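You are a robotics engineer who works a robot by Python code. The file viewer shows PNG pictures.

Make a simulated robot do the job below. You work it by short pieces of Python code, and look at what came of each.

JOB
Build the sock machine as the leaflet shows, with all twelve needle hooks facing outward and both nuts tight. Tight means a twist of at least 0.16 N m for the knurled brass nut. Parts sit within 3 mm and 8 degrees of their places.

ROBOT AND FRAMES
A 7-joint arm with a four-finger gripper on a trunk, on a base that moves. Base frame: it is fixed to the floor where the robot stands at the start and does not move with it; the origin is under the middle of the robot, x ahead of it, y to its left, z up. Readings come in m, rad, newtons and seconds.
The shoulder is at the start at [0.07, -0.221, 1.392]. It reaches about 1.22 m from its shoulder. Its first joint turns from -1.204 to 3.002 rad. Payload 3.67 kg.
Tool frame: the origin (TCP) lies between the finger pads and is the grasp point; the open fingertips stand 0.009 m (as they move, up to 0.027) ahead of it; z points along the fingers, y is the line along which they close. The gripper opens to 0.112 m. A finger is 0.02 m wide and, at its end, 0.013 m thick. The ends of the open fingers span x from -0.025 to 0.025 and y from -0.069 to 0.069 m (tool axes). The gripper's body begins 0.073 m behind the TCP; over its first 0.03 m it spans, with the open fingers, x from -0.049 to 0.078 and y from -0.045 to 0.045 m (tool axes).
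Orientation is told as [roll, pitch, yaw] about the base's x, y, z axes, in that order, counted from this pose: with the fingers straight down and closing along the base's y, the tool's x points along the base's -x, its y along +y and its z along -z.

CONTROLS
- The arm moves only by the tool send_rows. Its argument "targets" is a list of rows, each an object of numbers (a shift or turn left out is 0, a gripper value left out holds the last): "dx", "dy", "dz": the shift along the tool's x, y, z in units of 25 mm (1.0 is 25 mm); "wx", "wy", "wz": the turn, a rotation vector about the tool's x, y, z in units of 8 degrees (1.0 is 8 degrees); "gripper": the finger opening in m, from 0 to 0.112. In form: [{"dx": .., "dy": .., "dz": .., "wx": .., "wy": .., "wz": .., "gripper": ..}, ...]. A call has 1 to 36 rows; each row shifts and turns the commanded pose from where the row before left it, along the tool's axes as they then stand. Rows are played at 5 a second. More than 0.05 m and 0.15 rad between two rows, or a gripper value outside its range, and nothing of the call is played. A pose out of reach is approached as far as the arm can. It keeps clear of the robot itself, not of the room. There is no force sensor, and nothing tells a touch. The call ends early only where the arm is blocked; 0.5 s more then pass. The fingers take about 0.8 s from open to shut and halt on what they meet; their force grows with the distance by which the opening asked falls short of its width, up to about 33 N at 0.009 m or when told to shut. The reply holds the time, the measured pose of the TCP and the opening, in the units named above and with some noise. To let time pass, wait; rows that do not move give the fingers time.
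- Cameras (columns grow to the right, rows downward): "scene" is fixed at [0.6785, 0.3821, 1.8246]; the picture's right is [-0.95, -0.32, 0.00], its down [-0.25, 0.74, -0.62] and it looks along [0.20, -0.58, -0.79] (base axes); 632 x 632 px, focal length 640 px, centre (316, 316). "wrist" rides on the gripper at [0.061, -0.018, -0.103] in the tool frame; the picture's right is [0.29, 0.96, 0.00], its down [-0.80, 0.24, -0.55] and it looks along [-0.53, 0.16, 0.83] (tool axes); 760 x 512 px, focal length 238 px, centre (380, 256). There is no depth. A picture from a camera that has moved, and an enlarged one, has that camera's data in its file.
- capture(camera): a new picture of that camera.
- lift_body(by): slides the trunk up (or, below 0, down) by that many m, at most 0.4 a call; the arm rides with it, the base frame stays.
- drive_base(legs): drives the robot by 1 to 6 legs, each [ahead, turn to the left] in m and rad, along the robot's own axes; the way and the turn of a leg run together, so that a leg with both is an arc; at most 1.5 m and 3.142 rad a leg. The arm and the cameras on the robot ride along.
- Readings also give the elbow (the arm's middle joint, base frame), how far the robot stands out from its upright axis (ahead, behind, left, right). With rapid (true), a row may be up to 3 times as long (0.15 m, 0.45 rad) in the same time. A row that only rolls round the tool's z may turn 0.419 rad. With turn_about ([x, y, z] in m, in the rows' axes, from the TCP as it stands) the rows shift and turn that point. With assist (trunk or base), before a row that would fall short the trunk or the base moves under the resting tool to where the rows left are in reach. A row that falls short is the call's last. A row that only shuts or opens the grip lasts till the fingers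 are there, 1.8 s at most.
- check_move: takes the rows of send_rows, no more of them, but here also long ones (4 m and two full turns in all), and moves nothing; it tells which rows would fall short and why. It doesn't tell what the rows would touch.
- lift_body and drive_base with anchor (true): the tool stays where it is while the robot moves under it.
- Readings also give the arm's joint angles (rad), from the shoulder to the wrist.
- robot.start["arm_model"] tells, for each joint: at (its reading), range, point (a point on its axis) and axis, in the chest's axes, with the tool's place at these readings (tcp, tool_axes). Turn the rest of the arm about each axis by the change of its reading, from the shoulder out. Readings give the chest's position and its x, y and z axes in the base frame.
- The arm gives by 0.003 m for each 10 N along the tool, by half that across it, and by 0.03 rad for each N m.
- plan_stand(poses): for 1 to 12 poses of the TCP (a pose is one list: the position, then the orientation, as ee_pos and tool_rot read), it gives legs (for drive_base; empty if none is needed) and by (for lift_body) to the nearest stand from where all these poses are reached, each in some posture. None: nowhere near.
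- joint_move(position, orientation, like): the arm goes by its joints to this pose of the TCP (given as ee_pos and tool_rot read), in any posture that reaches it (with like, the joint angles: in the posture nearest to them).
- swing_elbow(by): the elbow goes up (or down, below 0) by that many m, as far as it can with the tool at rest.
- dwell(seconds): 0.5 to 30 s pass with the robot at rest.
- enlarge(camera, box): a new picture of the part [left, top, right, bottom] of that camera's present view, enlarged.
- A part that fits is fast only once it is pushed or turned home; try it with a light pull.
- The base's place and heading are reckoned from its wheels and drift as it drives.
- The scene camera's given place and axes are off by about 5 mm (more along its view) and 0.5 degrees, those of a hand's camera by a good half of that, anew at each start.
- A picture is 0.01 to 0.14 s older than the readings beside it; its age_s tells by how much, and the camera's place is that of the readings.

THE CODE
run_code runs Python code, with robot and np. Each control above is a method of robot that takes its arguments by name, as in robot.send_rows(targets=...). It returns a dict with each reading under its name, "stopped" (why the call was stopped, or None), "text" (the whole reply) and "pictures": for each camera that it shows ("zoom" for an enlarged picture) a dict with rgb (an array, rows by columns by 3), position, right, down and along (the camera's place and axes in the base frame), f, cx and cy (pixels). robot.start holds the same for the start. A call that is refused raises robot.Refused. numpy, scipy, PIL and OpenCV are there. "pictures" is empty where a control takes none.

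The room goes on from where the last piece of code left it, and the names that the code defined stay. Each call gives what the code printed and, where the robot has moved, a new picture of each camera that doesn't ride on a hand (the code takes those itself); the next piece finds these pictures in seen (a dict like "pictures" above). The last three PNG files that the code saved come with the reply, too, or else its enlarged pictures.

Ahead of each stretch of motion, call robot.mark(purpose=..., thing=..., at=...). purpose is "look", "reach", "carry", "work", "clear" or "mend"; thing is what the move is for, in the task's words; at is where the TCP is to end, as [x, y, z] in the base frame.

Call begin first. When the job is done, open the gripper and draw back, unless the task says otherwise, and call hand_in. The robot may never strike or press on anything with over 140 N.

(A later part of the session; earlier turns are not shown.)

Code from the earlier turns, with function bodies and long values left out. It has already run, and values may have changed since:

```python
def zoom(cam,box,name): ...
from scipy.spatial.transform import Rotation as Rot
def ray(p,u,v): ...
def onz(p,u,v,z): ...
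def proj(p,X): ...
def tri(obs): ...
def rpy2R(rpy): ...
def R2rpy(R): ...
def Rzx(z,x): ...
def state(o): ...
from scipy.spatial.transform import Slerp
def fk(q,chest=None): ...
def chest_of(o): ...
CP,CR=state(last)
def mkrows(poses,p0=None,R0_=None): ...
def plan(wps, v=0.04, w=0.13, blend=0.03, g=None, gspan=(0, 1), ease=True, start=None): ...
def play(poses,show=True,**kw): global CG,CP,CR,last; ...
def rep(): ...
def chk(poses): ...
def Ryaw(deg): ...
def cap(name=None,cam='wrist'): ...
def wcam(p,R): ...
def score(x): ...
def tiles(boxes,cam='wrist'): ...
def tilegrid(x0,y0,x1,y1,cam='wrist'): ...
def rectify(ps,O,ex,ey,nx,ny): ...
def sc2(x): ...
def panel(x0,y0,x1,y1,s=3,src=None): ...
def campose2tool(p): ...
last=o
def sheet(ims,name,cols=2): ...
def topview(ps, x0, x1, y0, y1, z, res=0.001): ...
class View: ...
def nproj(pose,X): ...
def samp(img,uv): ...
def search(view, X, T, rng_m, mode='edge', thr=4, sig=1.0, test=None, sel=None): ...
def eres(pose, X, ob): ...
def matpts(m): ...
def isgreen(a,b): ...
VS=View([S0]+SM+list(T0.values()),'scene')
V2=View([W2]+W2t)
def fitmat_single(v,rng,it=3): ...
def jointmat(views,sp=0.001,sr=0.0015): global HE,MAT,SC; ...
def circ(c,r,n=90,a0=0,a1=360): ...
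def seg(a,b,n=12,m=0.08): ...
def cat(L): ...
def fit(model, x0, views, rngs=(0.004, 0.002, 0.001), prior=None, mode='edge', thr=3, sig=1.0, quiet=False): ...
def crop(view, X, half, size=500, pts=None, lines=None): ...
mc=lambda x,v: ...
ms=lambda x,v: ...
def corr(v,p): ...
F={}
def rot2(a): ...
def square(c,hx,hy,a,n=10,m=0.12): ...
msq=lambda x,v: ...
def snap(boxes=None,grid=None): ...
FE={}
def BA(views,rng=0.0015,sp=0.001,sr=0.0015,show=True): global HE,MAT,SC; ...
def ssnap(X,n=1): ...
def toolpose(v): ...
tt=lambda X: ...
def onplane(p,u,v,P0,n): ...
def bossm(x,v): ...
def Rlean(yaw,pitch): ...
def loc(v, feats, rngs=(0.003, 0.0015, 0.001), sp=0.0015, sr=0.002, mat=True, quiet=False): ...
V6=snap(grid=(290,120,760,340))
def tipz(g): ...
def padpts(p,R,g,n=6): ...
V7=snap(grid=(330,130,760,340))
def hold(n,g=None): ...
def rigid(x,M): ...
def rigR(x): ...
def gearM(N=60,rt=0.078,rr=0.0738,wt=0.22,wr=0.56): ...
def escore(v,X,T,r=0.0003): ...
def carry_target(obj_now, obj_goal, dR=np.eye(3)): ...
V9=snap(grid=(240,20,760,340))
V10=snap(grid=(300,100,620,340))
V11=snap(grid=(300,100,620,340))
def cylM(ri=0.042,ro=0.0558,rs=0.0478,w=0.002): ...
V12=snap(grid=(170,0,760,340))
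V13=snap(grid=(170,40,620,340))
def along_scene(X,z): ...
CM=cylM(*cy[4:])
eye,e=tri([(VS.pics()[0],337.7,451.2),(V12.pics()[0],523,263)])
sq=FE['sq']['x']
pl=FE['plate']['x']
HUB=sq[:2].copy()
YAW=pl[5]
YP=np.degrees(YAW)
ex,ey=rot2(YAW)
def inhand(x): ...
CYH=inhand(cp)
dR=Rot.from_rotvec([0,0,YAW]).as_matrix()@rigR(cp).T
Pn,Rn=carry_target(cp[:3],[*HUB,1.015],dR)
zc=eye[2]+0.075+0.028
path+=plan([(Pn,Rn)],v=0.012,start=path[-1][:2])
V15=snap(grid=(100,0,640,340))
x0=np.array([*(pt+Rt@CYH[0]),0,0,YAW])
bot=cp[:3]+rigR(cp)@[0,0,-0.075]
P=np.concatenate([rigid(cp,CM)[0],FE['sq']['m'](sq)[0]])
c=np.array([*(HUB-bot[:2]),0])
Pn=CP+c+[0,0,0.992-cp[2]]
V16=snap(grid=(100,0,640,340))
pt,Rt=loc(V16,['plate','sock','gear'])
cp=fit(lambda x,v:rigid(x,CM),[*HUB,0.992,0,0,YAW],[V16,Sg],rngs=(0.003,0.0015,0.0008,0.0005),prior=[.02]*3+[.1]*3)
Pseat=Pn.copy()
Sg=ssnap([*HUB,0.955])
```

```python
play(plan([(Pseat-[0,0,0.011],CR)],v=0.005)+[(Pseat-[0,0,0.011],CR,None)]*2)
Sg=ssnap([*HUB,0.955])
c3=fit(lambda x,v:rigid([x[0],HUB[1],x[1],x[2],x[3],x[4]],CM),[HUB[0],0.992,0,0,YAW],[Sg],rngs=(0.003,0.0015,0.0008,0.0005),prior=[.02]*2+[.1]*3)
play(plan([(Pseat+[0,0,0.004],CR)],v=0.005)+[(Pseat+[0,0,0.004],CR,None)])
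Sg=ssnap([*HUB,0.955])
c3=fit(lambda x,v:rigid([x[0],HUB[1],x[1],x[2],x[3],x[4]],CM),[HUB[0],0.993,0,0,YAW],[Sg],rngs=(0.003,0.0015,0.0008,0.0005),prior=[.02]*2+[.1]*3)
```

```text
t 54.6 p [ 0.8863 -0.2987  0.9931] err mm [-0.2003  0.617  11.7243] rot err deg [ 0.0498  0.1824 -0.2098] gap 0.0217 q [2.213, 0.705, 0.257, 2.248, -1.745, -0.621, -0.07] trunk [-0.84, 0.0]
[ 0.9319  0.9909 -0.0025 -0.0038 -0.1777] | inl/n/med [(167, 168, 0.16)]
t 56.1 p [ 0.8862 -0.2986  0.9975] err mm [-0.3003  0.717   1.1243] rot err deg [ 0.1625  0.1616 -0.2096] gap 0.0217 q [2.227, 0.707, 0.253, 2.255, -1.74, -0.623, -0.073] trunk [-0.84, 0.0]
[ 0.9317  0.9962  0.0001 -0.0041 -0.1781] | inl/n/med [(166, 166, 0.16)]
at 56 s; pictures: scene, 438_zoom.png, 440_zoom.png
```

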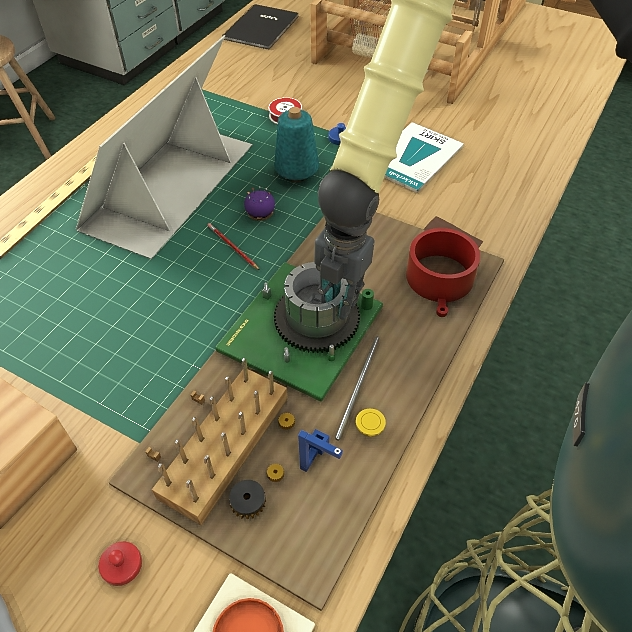

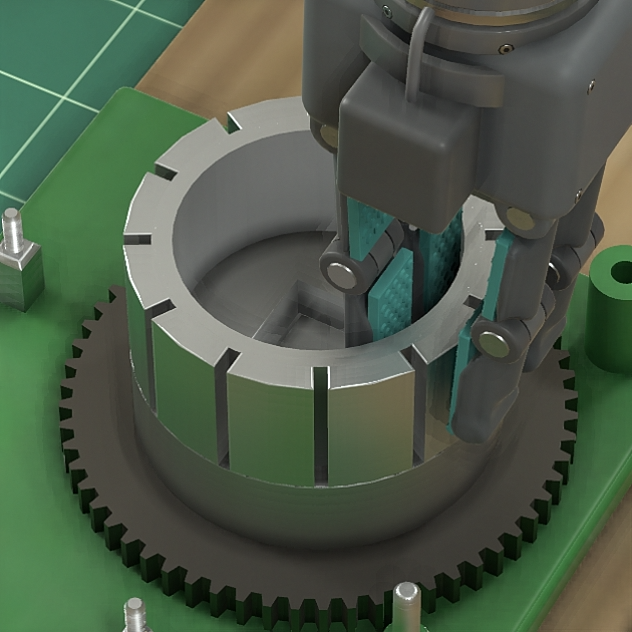

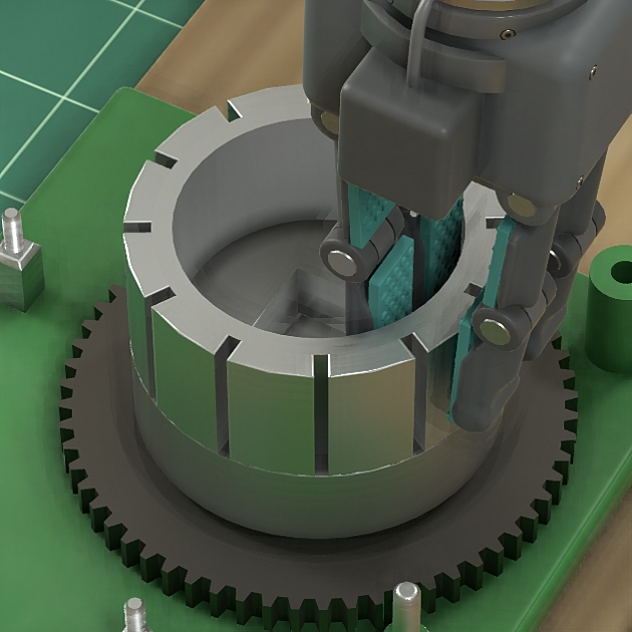

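```python
sh=FE['shell0']['x']
def shellM(ri,ro,re,ze,rh=0.0044,rb=0.0103):
    return cat([circ([0,0,0],ri,60),circ([0,0,0],ro,60)]+[circ([s*re,0,ze],rh,20) for s in (1,-1)]+[circ([s*re,0,ze],rb,16,(-130 if s>0 else 50),(130 if s>0 else 310)) for s in (1,-1)])
sx=fit(lambda x,v:rigid([*sh[:3],0,0,x[0]],shellM(sh[3],sh[4],*x[1:])),[np.radians(-75),0.0916,-0.057,0.0044,0.0103],[VS,V2,V9,V10,V6],rngs=(0.003,0.0015,0.001),prior=[.1,.01,.01,.003,.003])
SM_=shellM(sh[3],sh[4],*sx[1:]);print(np.degrees(sx[0]))
e_s,t_s=rot2(sx[0]-np.pi/2)   # from the centre toward the grip
Ps=np.array([sh[0],sh[1],sh[2]+0.04])+e_s*0.058;RS=Ryaw(np.degrees(sx[0])+180)
play([(Pseat-[0,0,0.0012],CR,None)]*2)
robot.mark(purpose='clear',thing='needle cylinder',at=list(Pseat+[0,0,0.05]))
play(hold(1,0.03)+hold(2,0.038),show=False)
V17=snap(grid=(100,0,640,340));loc(V17,['plate','sock','gear'])
robot.mark(purpose='reach',thing='red cam shell',at=list(Ps-[0,0,0.028]))
path=plan([(CP+[0,0,0.07],CR),(Ps+[0.02,0.02,0.06],RS),(Ps,RS)],v=0.035,blend=0.035);chk(path)
play(path)
V18=snap(grid=(100,0,560,340));Sg=ssnap([*HUB,0.955]);Ss=ssnap(sh[:3]-[0,0,0.03])
cp=fit(lambda x,v:rigid(x,CM),[*HUB,0.992,0,0,YAW],[V17,Sg],rngs=(0.003,0.0015,0.0008,0.0005),prior=[.02]*3+[.1]*3)
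FE['cyl']=dict(x=cp.copy(),m=lambda x:rigid(x,CM),views=[V17])
FE['shellE']=dict(x=np.array([*sh[:3],0,0,sx[0]]),m=lambda x:rigid(x,SM_),views=[])
pt,Rt=loc(V18,['shellE'],rngs=(0.004,0.002,0.001),sp=0.003);print(tt(sh[:3]))
P=FE['shellE']['m'](FE['shellE']['x'])[0]
sheet([crop(V18,sh[:3],0.1,800,pts=P),crop(Ss,sh[:3]-[0,0,0.03],0.1,800,pts=P)],'p1.png')
```

```text
[-1.3206  0.0917 -0.058   0.0046  0.0104] | inl/n/med [(155, 156, 0.12), (186, 187, 0.2), (97, 97, 0.28), (39, 39, 0.26), (81, 82, 0.31)]
-75.66393058944269
t 56.7 p [ 0.8851 -0.2984  0.9934] err mm [-1.4003  0.917   2.2243] rot err deg [ 0.1168  0.2282 -0.3243] gap 0.0217 q [2.215, 0.707, 0.258, 2.251, -1.749, -0.625, -0.065] trunk [-0.84, 0.0]
loc d [ 0.4798 -1.0064 -0.1053 -0.9688  0.8729  0.814 ] [('plate', 23, 47), ('sock', 56, 57), ('gear', 112, 118)] mat 336 0.34
tool [ 0.8875 -0.2984  0.9921] minus cmd mm [1.0134 0.9018 0.9626] rot deg [ 0.2615 -0.0604 -0.1475]
13 every row is in reach
t 61.0 p [ 0.685  -0.5087  0.9973] err mm [-1.3002  2.2621  2.2746] rot err deg [ 0.      0.     -0.0578] gap 0.0375 q [2.724, 0.869, -0.623, 2.407, -2.002, -0.37, -0.773] trunk [-0.84, 0.0]
[ 0.9317 -0.3059  0.9917 -0.0005  0.0001 -0.1789] | inl/n/med [(184, 197, 0.36), (228, 228, 0.31)]
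loc d [ 2.2162 -0.4679 -0.1755  0.2662  0.7836 -0.9328] [('shellE', 133, 140)] mat 0 
tool [ 0.6882 -0.5092  0.9957] minus cmd mm [1.8779 1.7145 0.7138] rot deg [ 0.0984  0.0312 -0.1698]
[  1.104  -55.7637  40.706 ]
at 61 s; pictures: scene, p1.png
```

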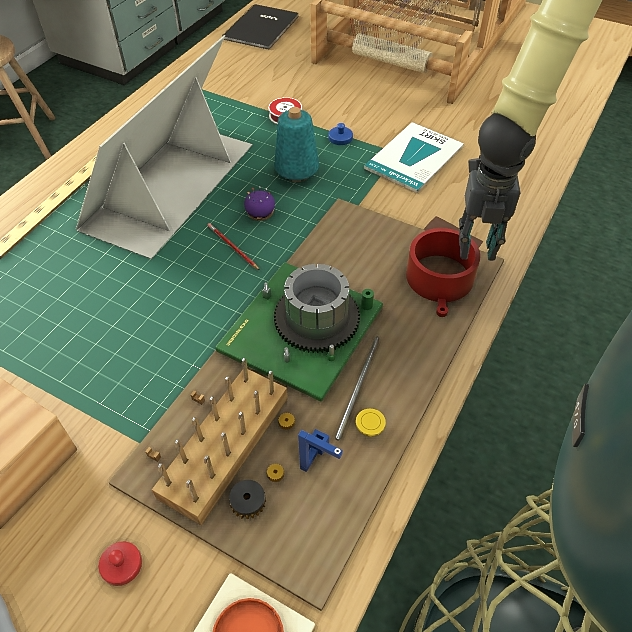

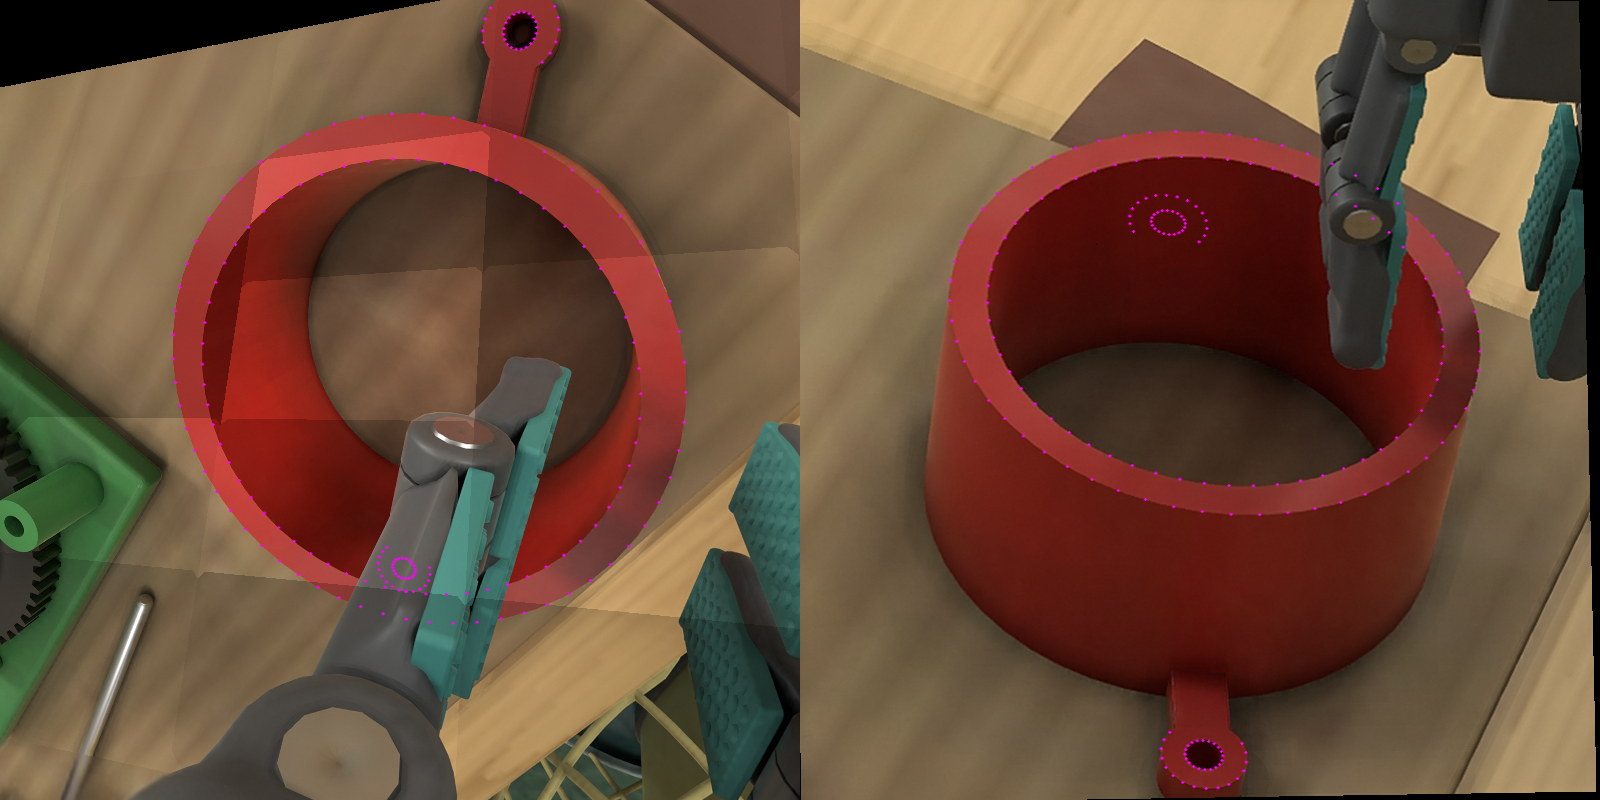

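```python
d=tt(sh[:3])/1000-np.array([-0.0012,-0.0575,0.012])
play(plan([(CP+Rt@(d*[1,1,0.35]),CR),(CP+Rt@d,CR)],v=0.012,blend=0.006),show=False)
play(hold(1,0.024)+hold(1,0.012)+hold(3,0.0))
robot.mark(purpose='carry',thing='red cam shell',at=[HUB[0]-0.047,HUB[1]-0.033,1.02])
play(plan([(CP+[0.002,0,0.025],CR)],v=0.010))
V19=snap(grid=(100,0,560,340));pt,Rt=loc(V19,['sock','gear'],mat=False);Ss=ssnap(sh[:3]-[0,0,0.0])
x0=np.array([*(pt+Rt@np.array([-0.0012,-0.0575,0.013])),0,0,sx[0]])
sp=fit(lambda x,v:rigid(x,SM_),x0,[V19,Ss],rngs=(0.005,0.003,0.0015,0.0008,0.0005),prior=[.02]*3+[.1]*3)
print('tilt',np.degrees(sp[3:]),'in tool',tt(sp[:3]))
P=rigid(sp,SM_)[0]
sheet([crop(V19,sp[:3],0.1,800,pts=P),crop(Ss,sp[:3]-[0,0,0.03],0.1,800,pts=P)],'p1.png')
```

```text
t 63.8 p [ 0.684  -0.5121  0.9672] err mm [-1.165   1.4717  0.8845] rot err deg [ 0.0283 -0.111  -0.0578] gap 0.0143 q [2.691, 0.949, -0.604, 2.375, -2.068, -0.417, -0.745] trunk [-0.84, 0.0]
t 65.1 p [ 0.6872 -0.5127  0.9923] err mm [0.035  0.8717 0.9845] rot err deg [ 0.1377  0.3895 -0.2289] gap 0.0143 q [2.702, 0.86, -0.618, 2.395, -1.991, -0.353, -0.78] trunk [-0.84, 0.0]
loc d [ 1.0676 -0.1625 -1.1661 -3.5263 -0.0057  1.0109] [('sock', 59, 60), ('gear', 94, 99)] mat 0 
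tool [ 0.6894 -0.512   0.9919] minus cmd mm [2.2653 1.5456 0.5375] rot deg [-0.0177  0.4202 -0.0654]
[ 0.7449 -0.4969  0.9775 -0.009   0.0379 -1.3134] | inl/n/med [(93, 135, 0.86), (131, 136, 0.58)]
tilt [ -0.5169   2.1727 -75.2534] in tool [ -0.9149 -57.6003  13.9087]
at 65 s; pictures: scene, p1.png
```

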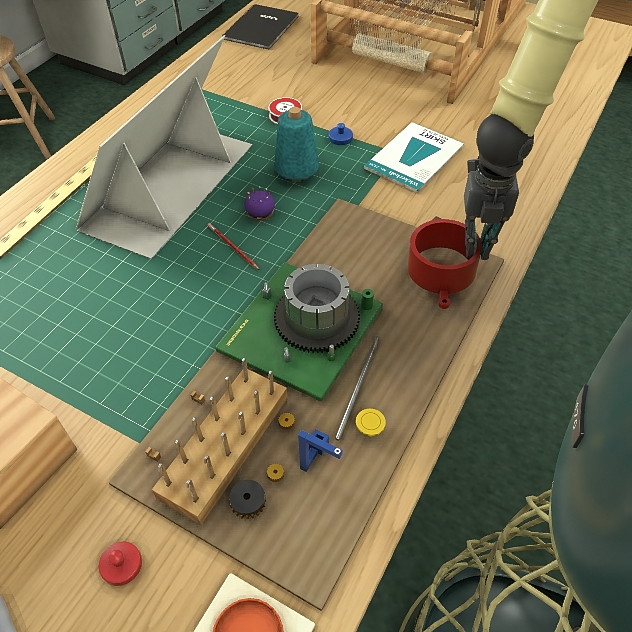

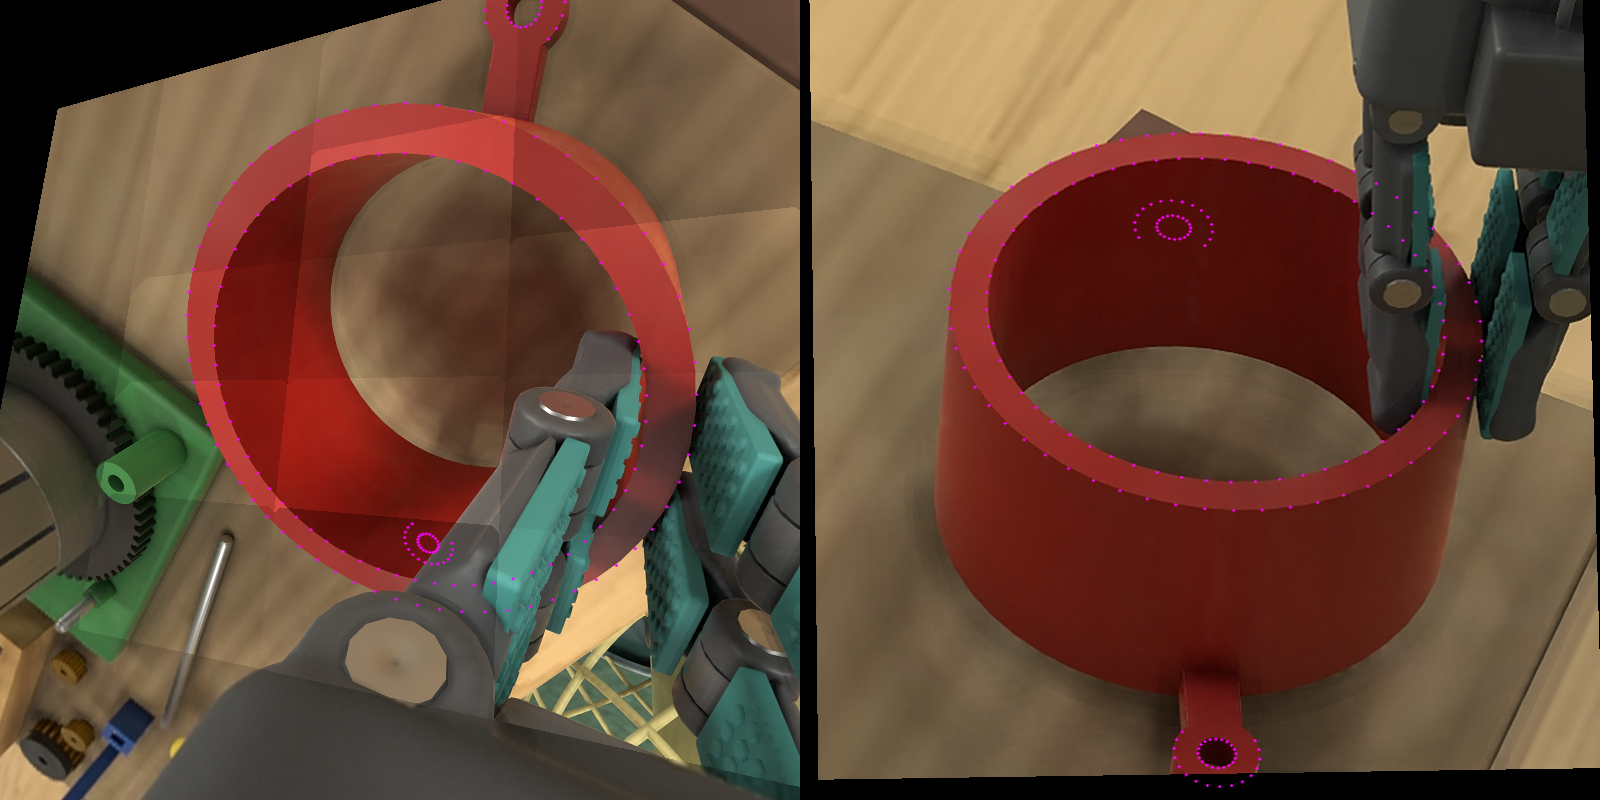

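```python
pA=fit(lambda x,v:circ(x[:3],x[3],16),[*F['pinA'],0.0023],[VS,V12,V2],rngs=(0.001,0.0007))
pB=fit(lambda x,v:circ(x[:3],x[3],16),[*F['pinB'],0.0023],[VS,V12,V2],rngs=(0.001,0.0007))
print('mid',(pA+pB)/2,'len',np.linalg.norm(pA[:2]-pB[:2])/2,'ang',np.degrees(np.arctan2(*(pA-pB)[1::-1])),YP-45)
SHH=inhand(sp)
CC=FE['cyl']['x'][:2]
dR=Rot.from_rotvec([0,0,YAW-np.pi/4]).as_matrix()@rigR(sp).T
Pn,Rn=carry_target(sp[:3],[*CC,0.992+0.069+0.005],dR)
Rm=Slerp([0,1],Rot.from_matrix([CR,Rn]))(0.5).as_matrix()
path=plan([(CP+[0.025,0.02,0.05],CR),(CP*0.55+Pn*0.45+[0,0,0.068],Rm),(Pn+[0,0,0.022],Rn)],v=0.028,blend=0.03)
path+=plan([(Pn,Rn)],v=0.011,start=path[-1][:2]);chk(path)
play(path)
V20=snap(grid=(100,0,640,340));pt,Rt=loc(V20,['plate','sock','gear','cyl'])
Sg=ssnap([*HUB,1.01],2)
x0=np.array([*(pt+Rt@SHH[0]),0,0,YAW-np.pi/4])
sp=fit(lambda x,v:rigid(x,SM_),x0,[V20,Sg],rngs=(0.003,0.0015,0.0008,0.0005),prior=[.02]*3+[.1]*3)
bot=sp[:3]+rigR(sp)@[0,0,-0.069]
print('tilt',np.degrees(sp[3:]),YP-45,'in tool',tt(sp[:3]),'bottom off',(bot[:2]-CC)*1000,bot[2])
P=np.concatenate([rigid(sp,SM_)[0],rigid(cp,CM)[0]])
sheet([crop(V20,sp[:3],0.09,800,pts=P),crop(Sg,sp[:3]-[0,0,0.06],0.11,800,pts=P)],'p1.png')
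```

```text
[ 0.9841 -0.3818  0.9406  0.003 ] | inl/n/med [(16, 16, 0.12), (16, 16, 0.35), (16, 16, 0.13)]
[ 0.8796 -0.2312  0.9406  0.0028] | inl/n/med [(11, 11, 0.11), (16, 16, 0.22), (14, 14, 0.21)]
mid [ 0.9319 -0.3065  0.9406  0.0029] len 0.09166090389659924 ang -55.257113961113035 -55.19854163875685
16 every row is in reach
t 68.8 p [ 0.883  -0.3404  1.0775] err mm [0.2551 1.1639 0.067 ] rot err deg [-0.2072  0.0652 -0.3451] gap 0.0143 q [2.505, 0.536, -0.019, 2.29, -1.307, -0.398, -1.244] trunk [-0.84, 0.0]
loc d [ 1.9249  0.3751 -0.3574 -1.1083 -0.0106 -0.1821] [('plate', 5, 20), ('sock', 54, 57), ('gear', 74, 85), ('cyl', 141, 151)] mat 99 0.19
tool [ 0.8854 -0.3402  1.0775] minus cmd mm [2.6098 1.3661 0.059 ] rot deg [-0.2577  0.0034 -0.3832]
[ 0.9331 -0.307   1.0652 -0.0039 -0.0049 -0.9702] | inl/n/med [(105, 134, 0.67), (138, 139, 0.26)]
tilt [ -0.2224  -0.2794 -55.5904] -55.19854163875685 in tool [ -0.9016 -57.6585  14.3822] bottom off [ 1.7053 -1.3748] 0.9962148888618996
at 69 s; pictures: scene, p1.png
```

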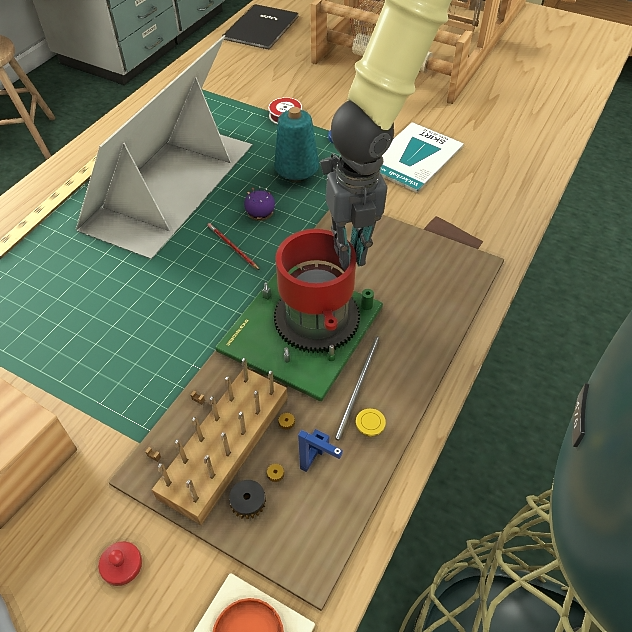

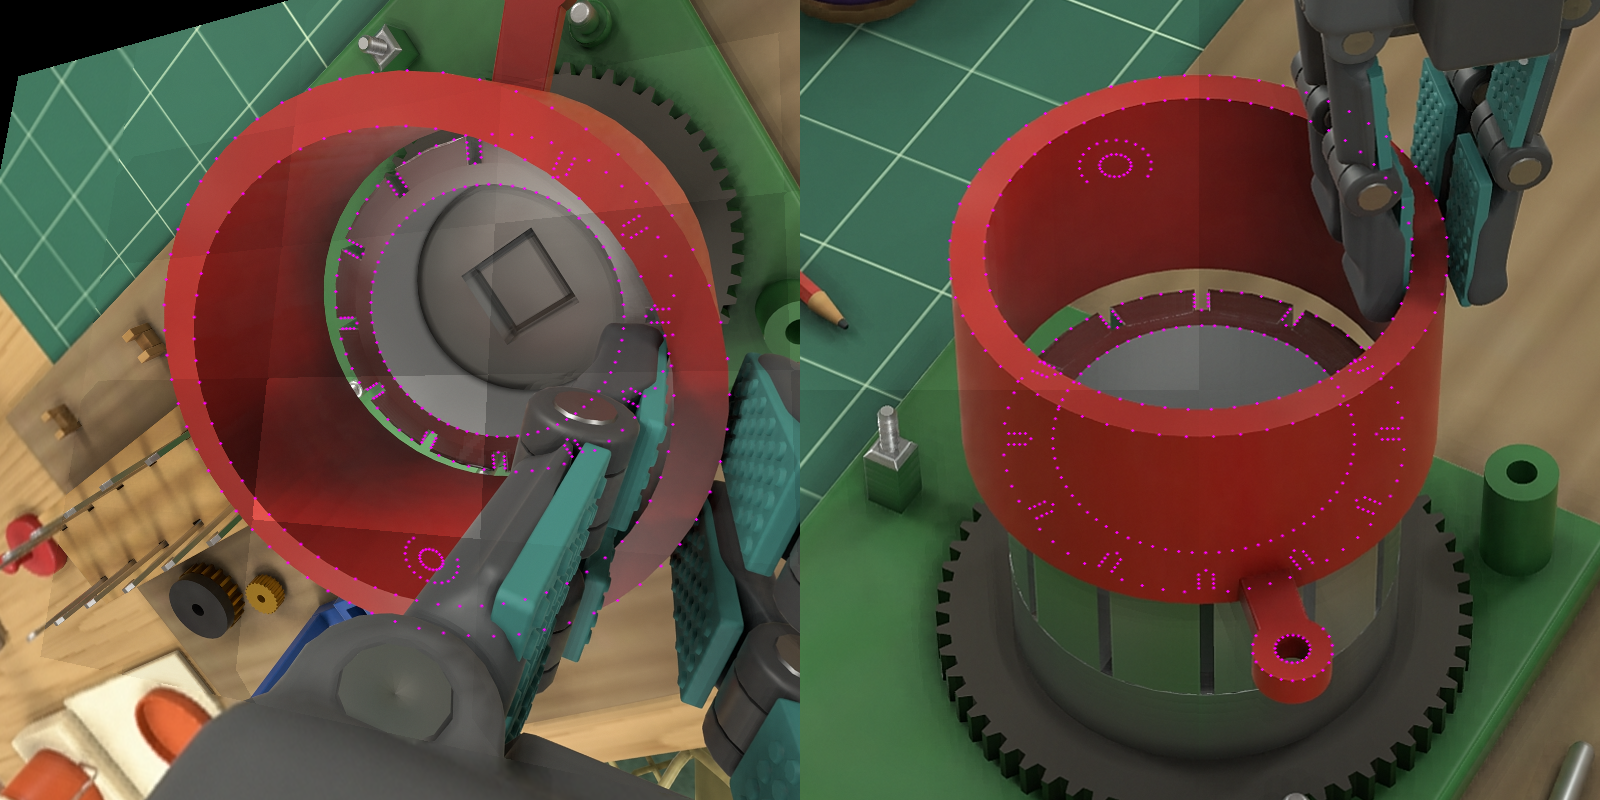

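```python
def corr_obj(x,local,goal,Rgoal):
    pnow=x[:3]+rigR(x)@np.array(local);dR=Rgoal@rigR(x).T
    return carry_target(pnow,goal,dR)
RSH=Rot.from_rotvec([0,0,np.radians(-55.23)]).as_matrix()
Pn,Rn=corr_obj(sp,[0,0,-0.069],[*CC,0.994],RSH)
play([(Pn,Rn,None),(Pn,Rn,None)])
def meas_shell(feats=('sock','gear','cyl')):
    global pt,Rt,sp,Vx,Sg
    Vx=snap(grid=(130,0,600,340));pt,Rt=loc(Vx,list(feats));Sg=ssnap([*HUB,pt[2]-0.065],2)
    x0=np.array([*(pt+Rt@SHH[0]),0,0,YAW-np.pi/4])
    sp=fit(lambda x,v:rigid(x,SM_),x0,[Vx,Sg],rngs=(0.003,0.0015,0.0008,0.0005),prior=[.02]*3+[.1]*3)
    bot=sp[:3]+rigR(sp)@[0,0,-0.069]
    print('tilt',np.degrees(sp[3:]),'in tool',tt(sp[:3]),'bottom off',(bot[:2]-CC)*1000,bot[2]);return bot
bot=meas_shell()
```

```text
t 69.4 p [ 0.8814 -0.341   1.0772] err mm [-0.2547 -0.1799  1.8697] rot err deg [-0.0663 -0.0358 -0.3039] gap 0.0143 q [2.501, 0.543, -0.014, 2.288, -1.304, -0.401, -1.258] trunk [-0.84, 0.0]
loc d [-0.1775  0.0058 -0.4164 -1.4542  1.3102  2.2144] [('sock', 55, 58), ('gear', 73, 79), ('cyl', 123, 142)] mat 106 0.22
tool [ 0.8838 -0.3395  1.076 ] minus cmd mm [2.1194 1.3337 0.6733] rot deg [-0.1654  0.0131 -0.2692]
[ 0.9312 -0.3058  1.0636  0.002  -0.0006 -0.9625] | inl/n/med [(108, 131, 0.58), (139, 139, 0.16)]
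tilt [  0.1151  -0.0317 -55.1491] in tool [ -0.9177 -57.6887  14.4725] bottom off [-0.4938  0.236 ] 0.9945800435452355
at 69 s; pictures: scene, 579_zoom.png, 580_zoom.png, 581_zoom.png
```

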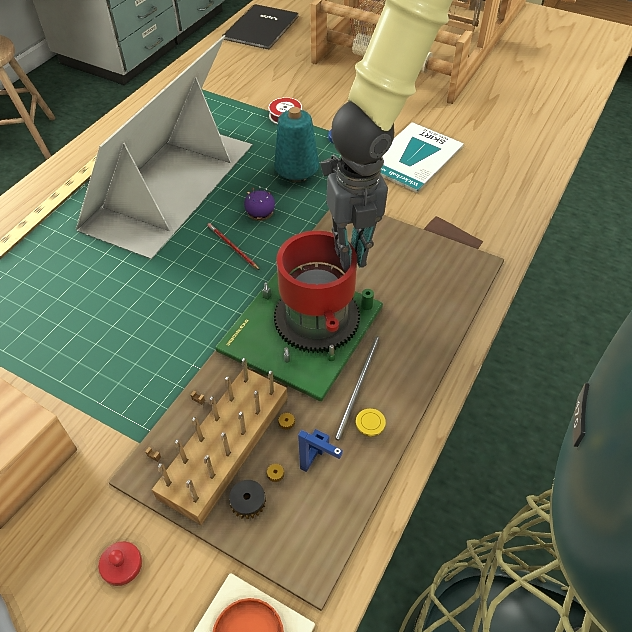

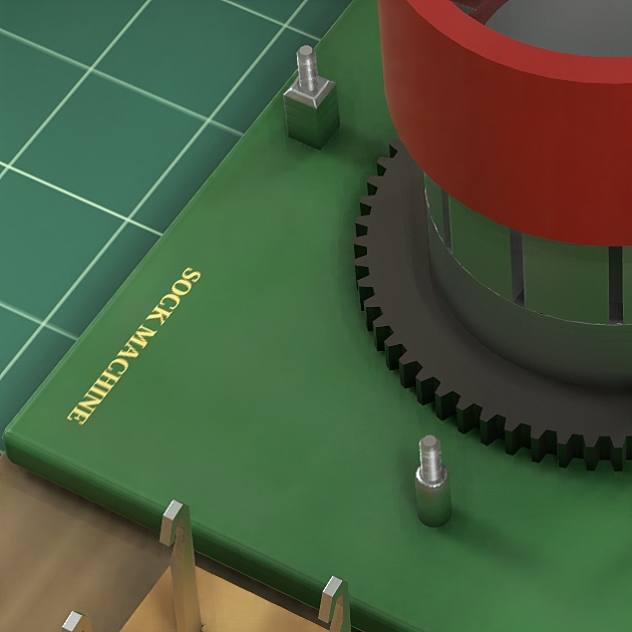

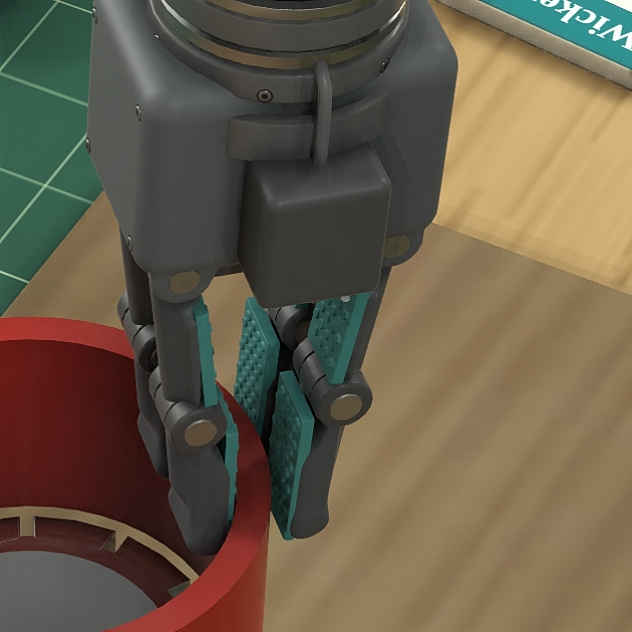

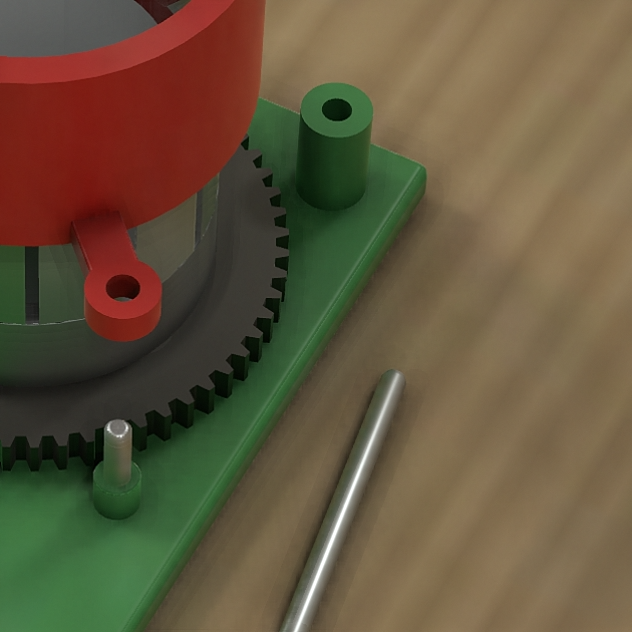

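```python
z0=state(last)[0][2]-CP[2];Pa=CP.copy()
play(plan([(Pa+[0.0003,-0.0002,-0.009],CR)],v=0.004))
e=state(last)[0][2]-CP[2]
if e<0.0032:
    play(plan([(Pa+[0.0003,-0.0002,0.9435-bot[2]],CR)],v=0.007))
bot=meas_shell()
P=rigid(sp,SM_)[0]
sheet([crop(Vx,sp[:3]-[0,0.02,0.03],0.1,800,pts=P),crop(Sg,sp[:3]-[0,0,0.06],0.11,800,pts=P)],'p1.png')
```

```text
t 70.4 p [ 0.8816 -0.341   1.0664] err mm [-0.3547  0.0201  0.0697] rot err deg [-0.1494  0.1853 -0.2454] gap 0.0143 q [2.48, 0.531, -0.019, 2.285, -1.323, -0.38, -1.237] trunk [-0.84, 0.0]
t 72.3 p [ 0.8806 -0.3401  1.0251] err mm [-1.3547  0.9201  0.8497] rot err deg [-0.0664 -0.0358 -0.3612] gap 0.0143 q [2.377, 0.449, -0.054, 2.262, -1.447, -0.248, -1.094] trunk [-0.84, 0.0]
loc d [ 2.5438 -0.6093 -0.4882 -0.9976 -1.0098 -1.7503] [('sock', 35, 35), ('gear', 64, 70), ('cyl', 130, 162)] mat 64 0.17
tool [ 0.8833 -0.3399  1.0248] minus cmd mm [1.3609 1.1244 0.5158] rot deg [-0.1324 -0.0882 -0.3088]
[ 0.9308 -0.3062  1.0125  0.0026 -0.0037 -0.9634] | inl/n/med [(115, 138, 0.55), (141, 142, 0.16)]
tilt [  0.1462  -0.2107 -55.1977] in tool [ -0.9307 -57.6848  14.4303] bottom off [-0.7035 -0.1537] 0.9434881878731901
at 72 s; pictures: scene, p1.png
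```

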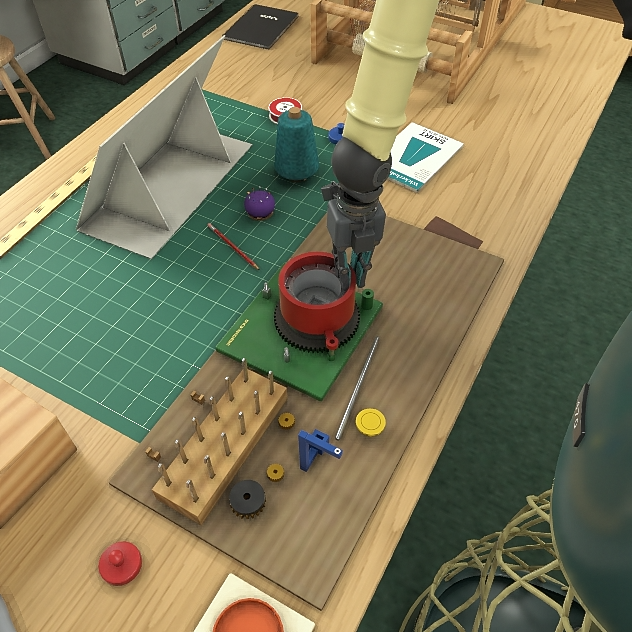

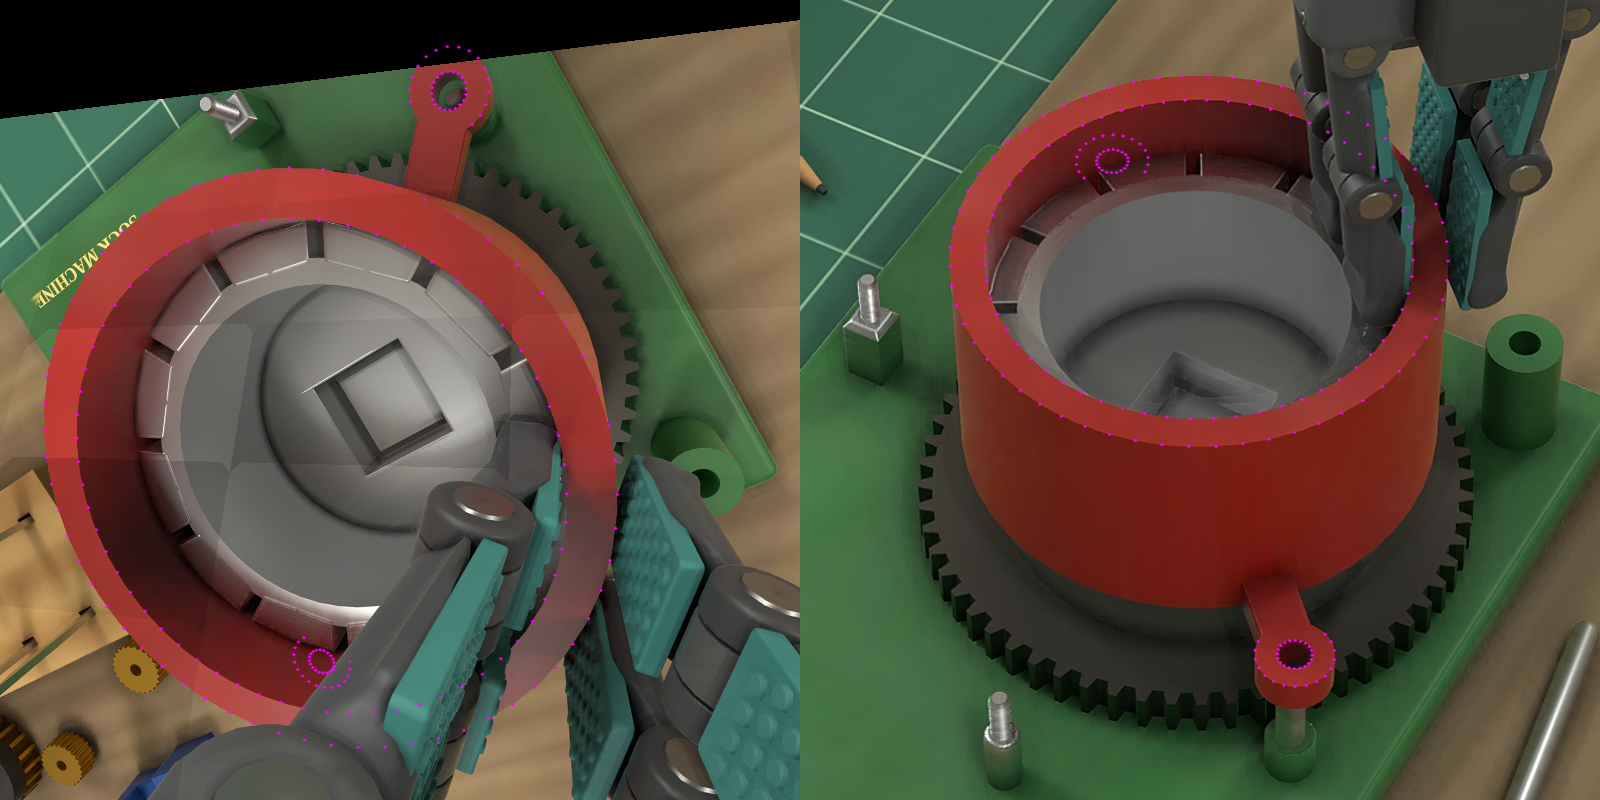

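```python
play(plan([(CP+[0.0009,-0.0002,-0.0065],CR)],v=0.004)+[(CP+[0.0009,-0.0002,-0.0065],CR,None)])
robot.mark(purpose='clear',thing='red cam shell',at=list(CP))
play(hold(1,0.012)+hold(1,0.016)+hold(3,0.022))
Vx=snap(grid=(130,0,600,340));pt,Rt=loc(Vx,['sock','gear','cyl']);Sg=ssnap([*HUB,0.95],2)
sp=fit(lambda x,v:rigid(x,SM_),[*CC,0.986,0,0,YAW-np.pi/4],[Vx,Sg],rngs=(0.004,0.0015,0.0008,0.0005),prior=[.02]*3+[.1]*3);print(np.degrees(sp[3:]))
P=rigid(sp,SM_)[0]
sheet([crop(Vx,sp[:3]-[0,0.02,0.03],0.1,800,pts=P),crop(Sg,sp[:3]-[0,0,0.04],0.12,800,pts=P)],'p1.png')
```

```text
t 73.4 p [ 0.8821 -0.3408  1.0213] err mm [-0.7547  0.4201  3.5497] rot err deg [-0.2078 -0.1334 -0.3039] gap 0.0143 q [2.363, 0.438, -0.054, 2.255, -1.459, -0.237, -1.08] trunk [-0.84, 0.0]
t 74.8 p [ 0.884  -0.3408  1.0205] err mm [1.1453 0.4201 2.7497] rot err deg [-0.1571 -0.3076 -0.1898] gap 0.022 q [2.363, 0.443, -0.052, 2.251, -1.45, -0.241, -1.091] trunk [-0.84, 0.0]
loc d [ 1.833  -0.8095 -0.6156 -1.3246 -0.1843  1.2171] [('sock', 21, 26), ('gear', 73, 86), ('cyl', 159, 178)] mat 62 0.15
tool [ 0.8854 -0.3399  1.0201] minus cmd mm [2.565  1.3522 2.3617] rot deg [-0.1821 -0.0792 -0.2208]
[ 0.9319 -0.3063  0.9853 -0.0005  0.0003 -0.9623] | inl/n/med [(100, 110, 0.42), (125, 126, 0.21)]
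[ -0.0267   0.0149 -55.1364]
at 75 s; pictures: scene, p1.png
```

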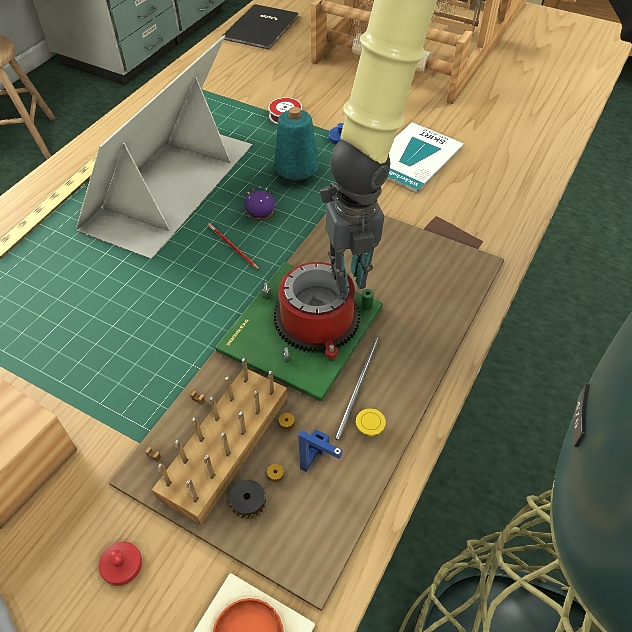

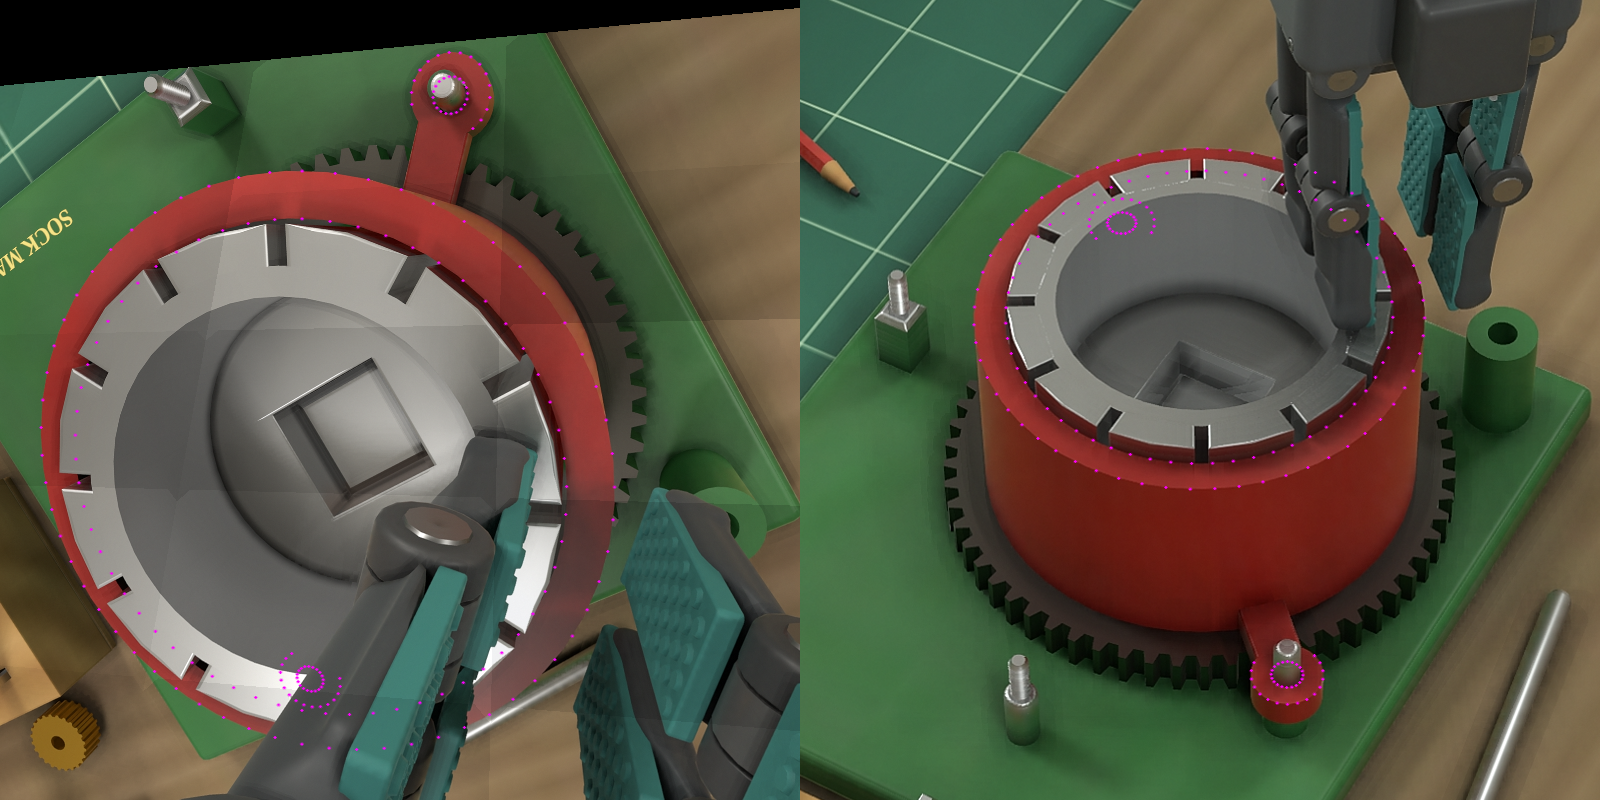

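```python
FE['shell']=dict(x=sp.copy(),m=lambda x:rigid(x,SM_),views=[Vx]);V21=Vx
SR=View(tilegrid(130,345,375,530,'scene'),'scene')
pn=FE['pin0']['x'];print(pn,FE['nut1']['x'],FE['nut2']['x'])
vs=VS.pics()[0]
rc,e=tri([(VS.pics()[0],198.5,516),(V13.pics()[0],160,229)]);print('rack corner',rc,e)
for uv in [(287,388),(243,367),(152,489)]: print(onz(vs,*uv,rc[2]))
a=topview(SR.pics(),0.74,1.12,-0.2,0.14,0.905,0.0004)
b=topview(SR.pics(),0.74,1.12,-0.2,0.14,rc[2],0.0004)
sheet([a,b],'p1.png')
```

```text
[0.9201 0.0499 0.9072 0.0054 0.0264] [ 0.9114 -0.0939  0.9009  0.0033] [ 0.8957 -0.0034  0.9009  0.0033]
rack corner [0.9706 0.1058 0.9237] [0.0002, 0.0002]
[ 0.9262 -0.138   0.9237]
[ 1.0115 -0.153   0.9237]
[1.0534 0.0911 0.9237]
at 75 s; pictures: p1.png
```

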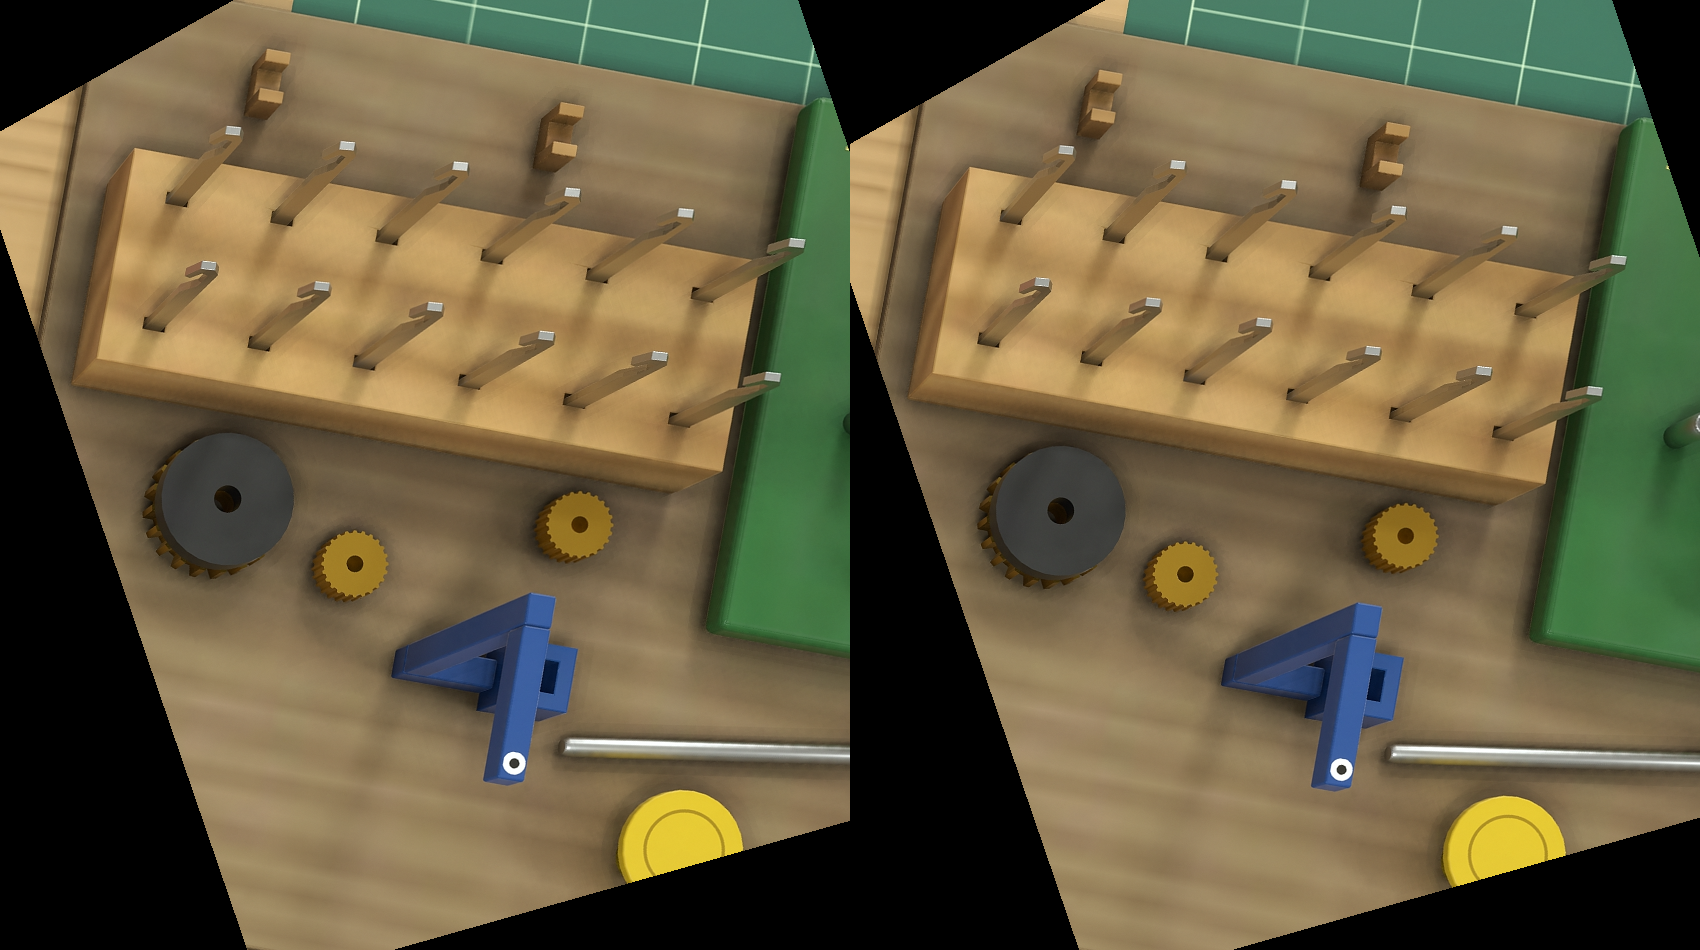

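```python
SP_=ssnap([0.99,-0.26,0.93],2);SP_.add(tilegrid(240,250,345,355,'scene'))
sC=fit(lambda x,v:circ(x[:3],x[3],16),[*(F['studC']+[0,0.0008,0]),0.0023],[VS,V12,V21,V16],rngs=(0.001,0.0006))
sP=fit(lambda x,v:circ(x[:3],x[3],16),[*(F['studP']+[0,0.0008,0]),0.0023],[VS,V2,V10,V11],rngs=(0.001,0.0006))
for s in (sC,sP): print('plate frame',(s[:2]-HUB)@ex[:2],(s[:2]-HUB)@ey[:2],s[2])
def ladder(c,z0,z1,r=0.006): return np.array([[c[0]+ex[0]*r*s,c[1]+ex[1]*r*s,z] for z in np.arange(z0,z1+1e-6,0.005) for s in (1,-1)])
ims=[crop(VS,[*sC[:2],0.925],0.025,500,pts=np.concatenate([ladder(sC,0.905,0.94),circ(sC[:3],sC[3],12)[0]])),crop(V21,[*sC[:2],0.925],0.025,500,pts=circ(sC[:3],sC[3],12)[0]),crop(V7,[*sC[:2],0.925],0.025,500,pts=ladder(sC,0.905,0.94,0)),
 crop(VS,[*sP[:2],0.925],0.025,500,pts=np.concatenate([ladder(sP,0.905,0.94),circ(sP[:3],sP[3],12)[0]])),crop(V11,[*sP[:2],0.925],0.025,500,pts=ladder(sP,0.905,0.94)),crop(V10,[*sP[:2],0.925],0.025,500,pts=circ(sP[:3],sP[3],12)[0])]
sheet(ims,'p1.png',3)
print('needle top',tri([(vs,188.3,480.5),(V13.pics()[0],38,241)]))
```

```text
[ 1.0375 -0.3257  0.9419  0.0029] | inl/n/med [(12, 12, 0.53), (11, 12, 0.44), (9, 15, 0.56), (8, 14, 1.21)]
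[ 0.9515 -0.2031  0.9391  0.0018] | inl/n/med [(16, 16, 0.45), (9, 9, 0.36), (8, 14, 1.17), (9, 15, 1.12)]
plate frame 0.10734012826765477 -6.608913787448002e-05 0.9419200629631759
plate frame 0.001010972964840922 0.1053041729251959 0.9391215361644993
needle top (array([0.9869, 0.0831, 0.984 ]), [0.0002, 0.0002])
at 75 s; pictures: p1.png
```

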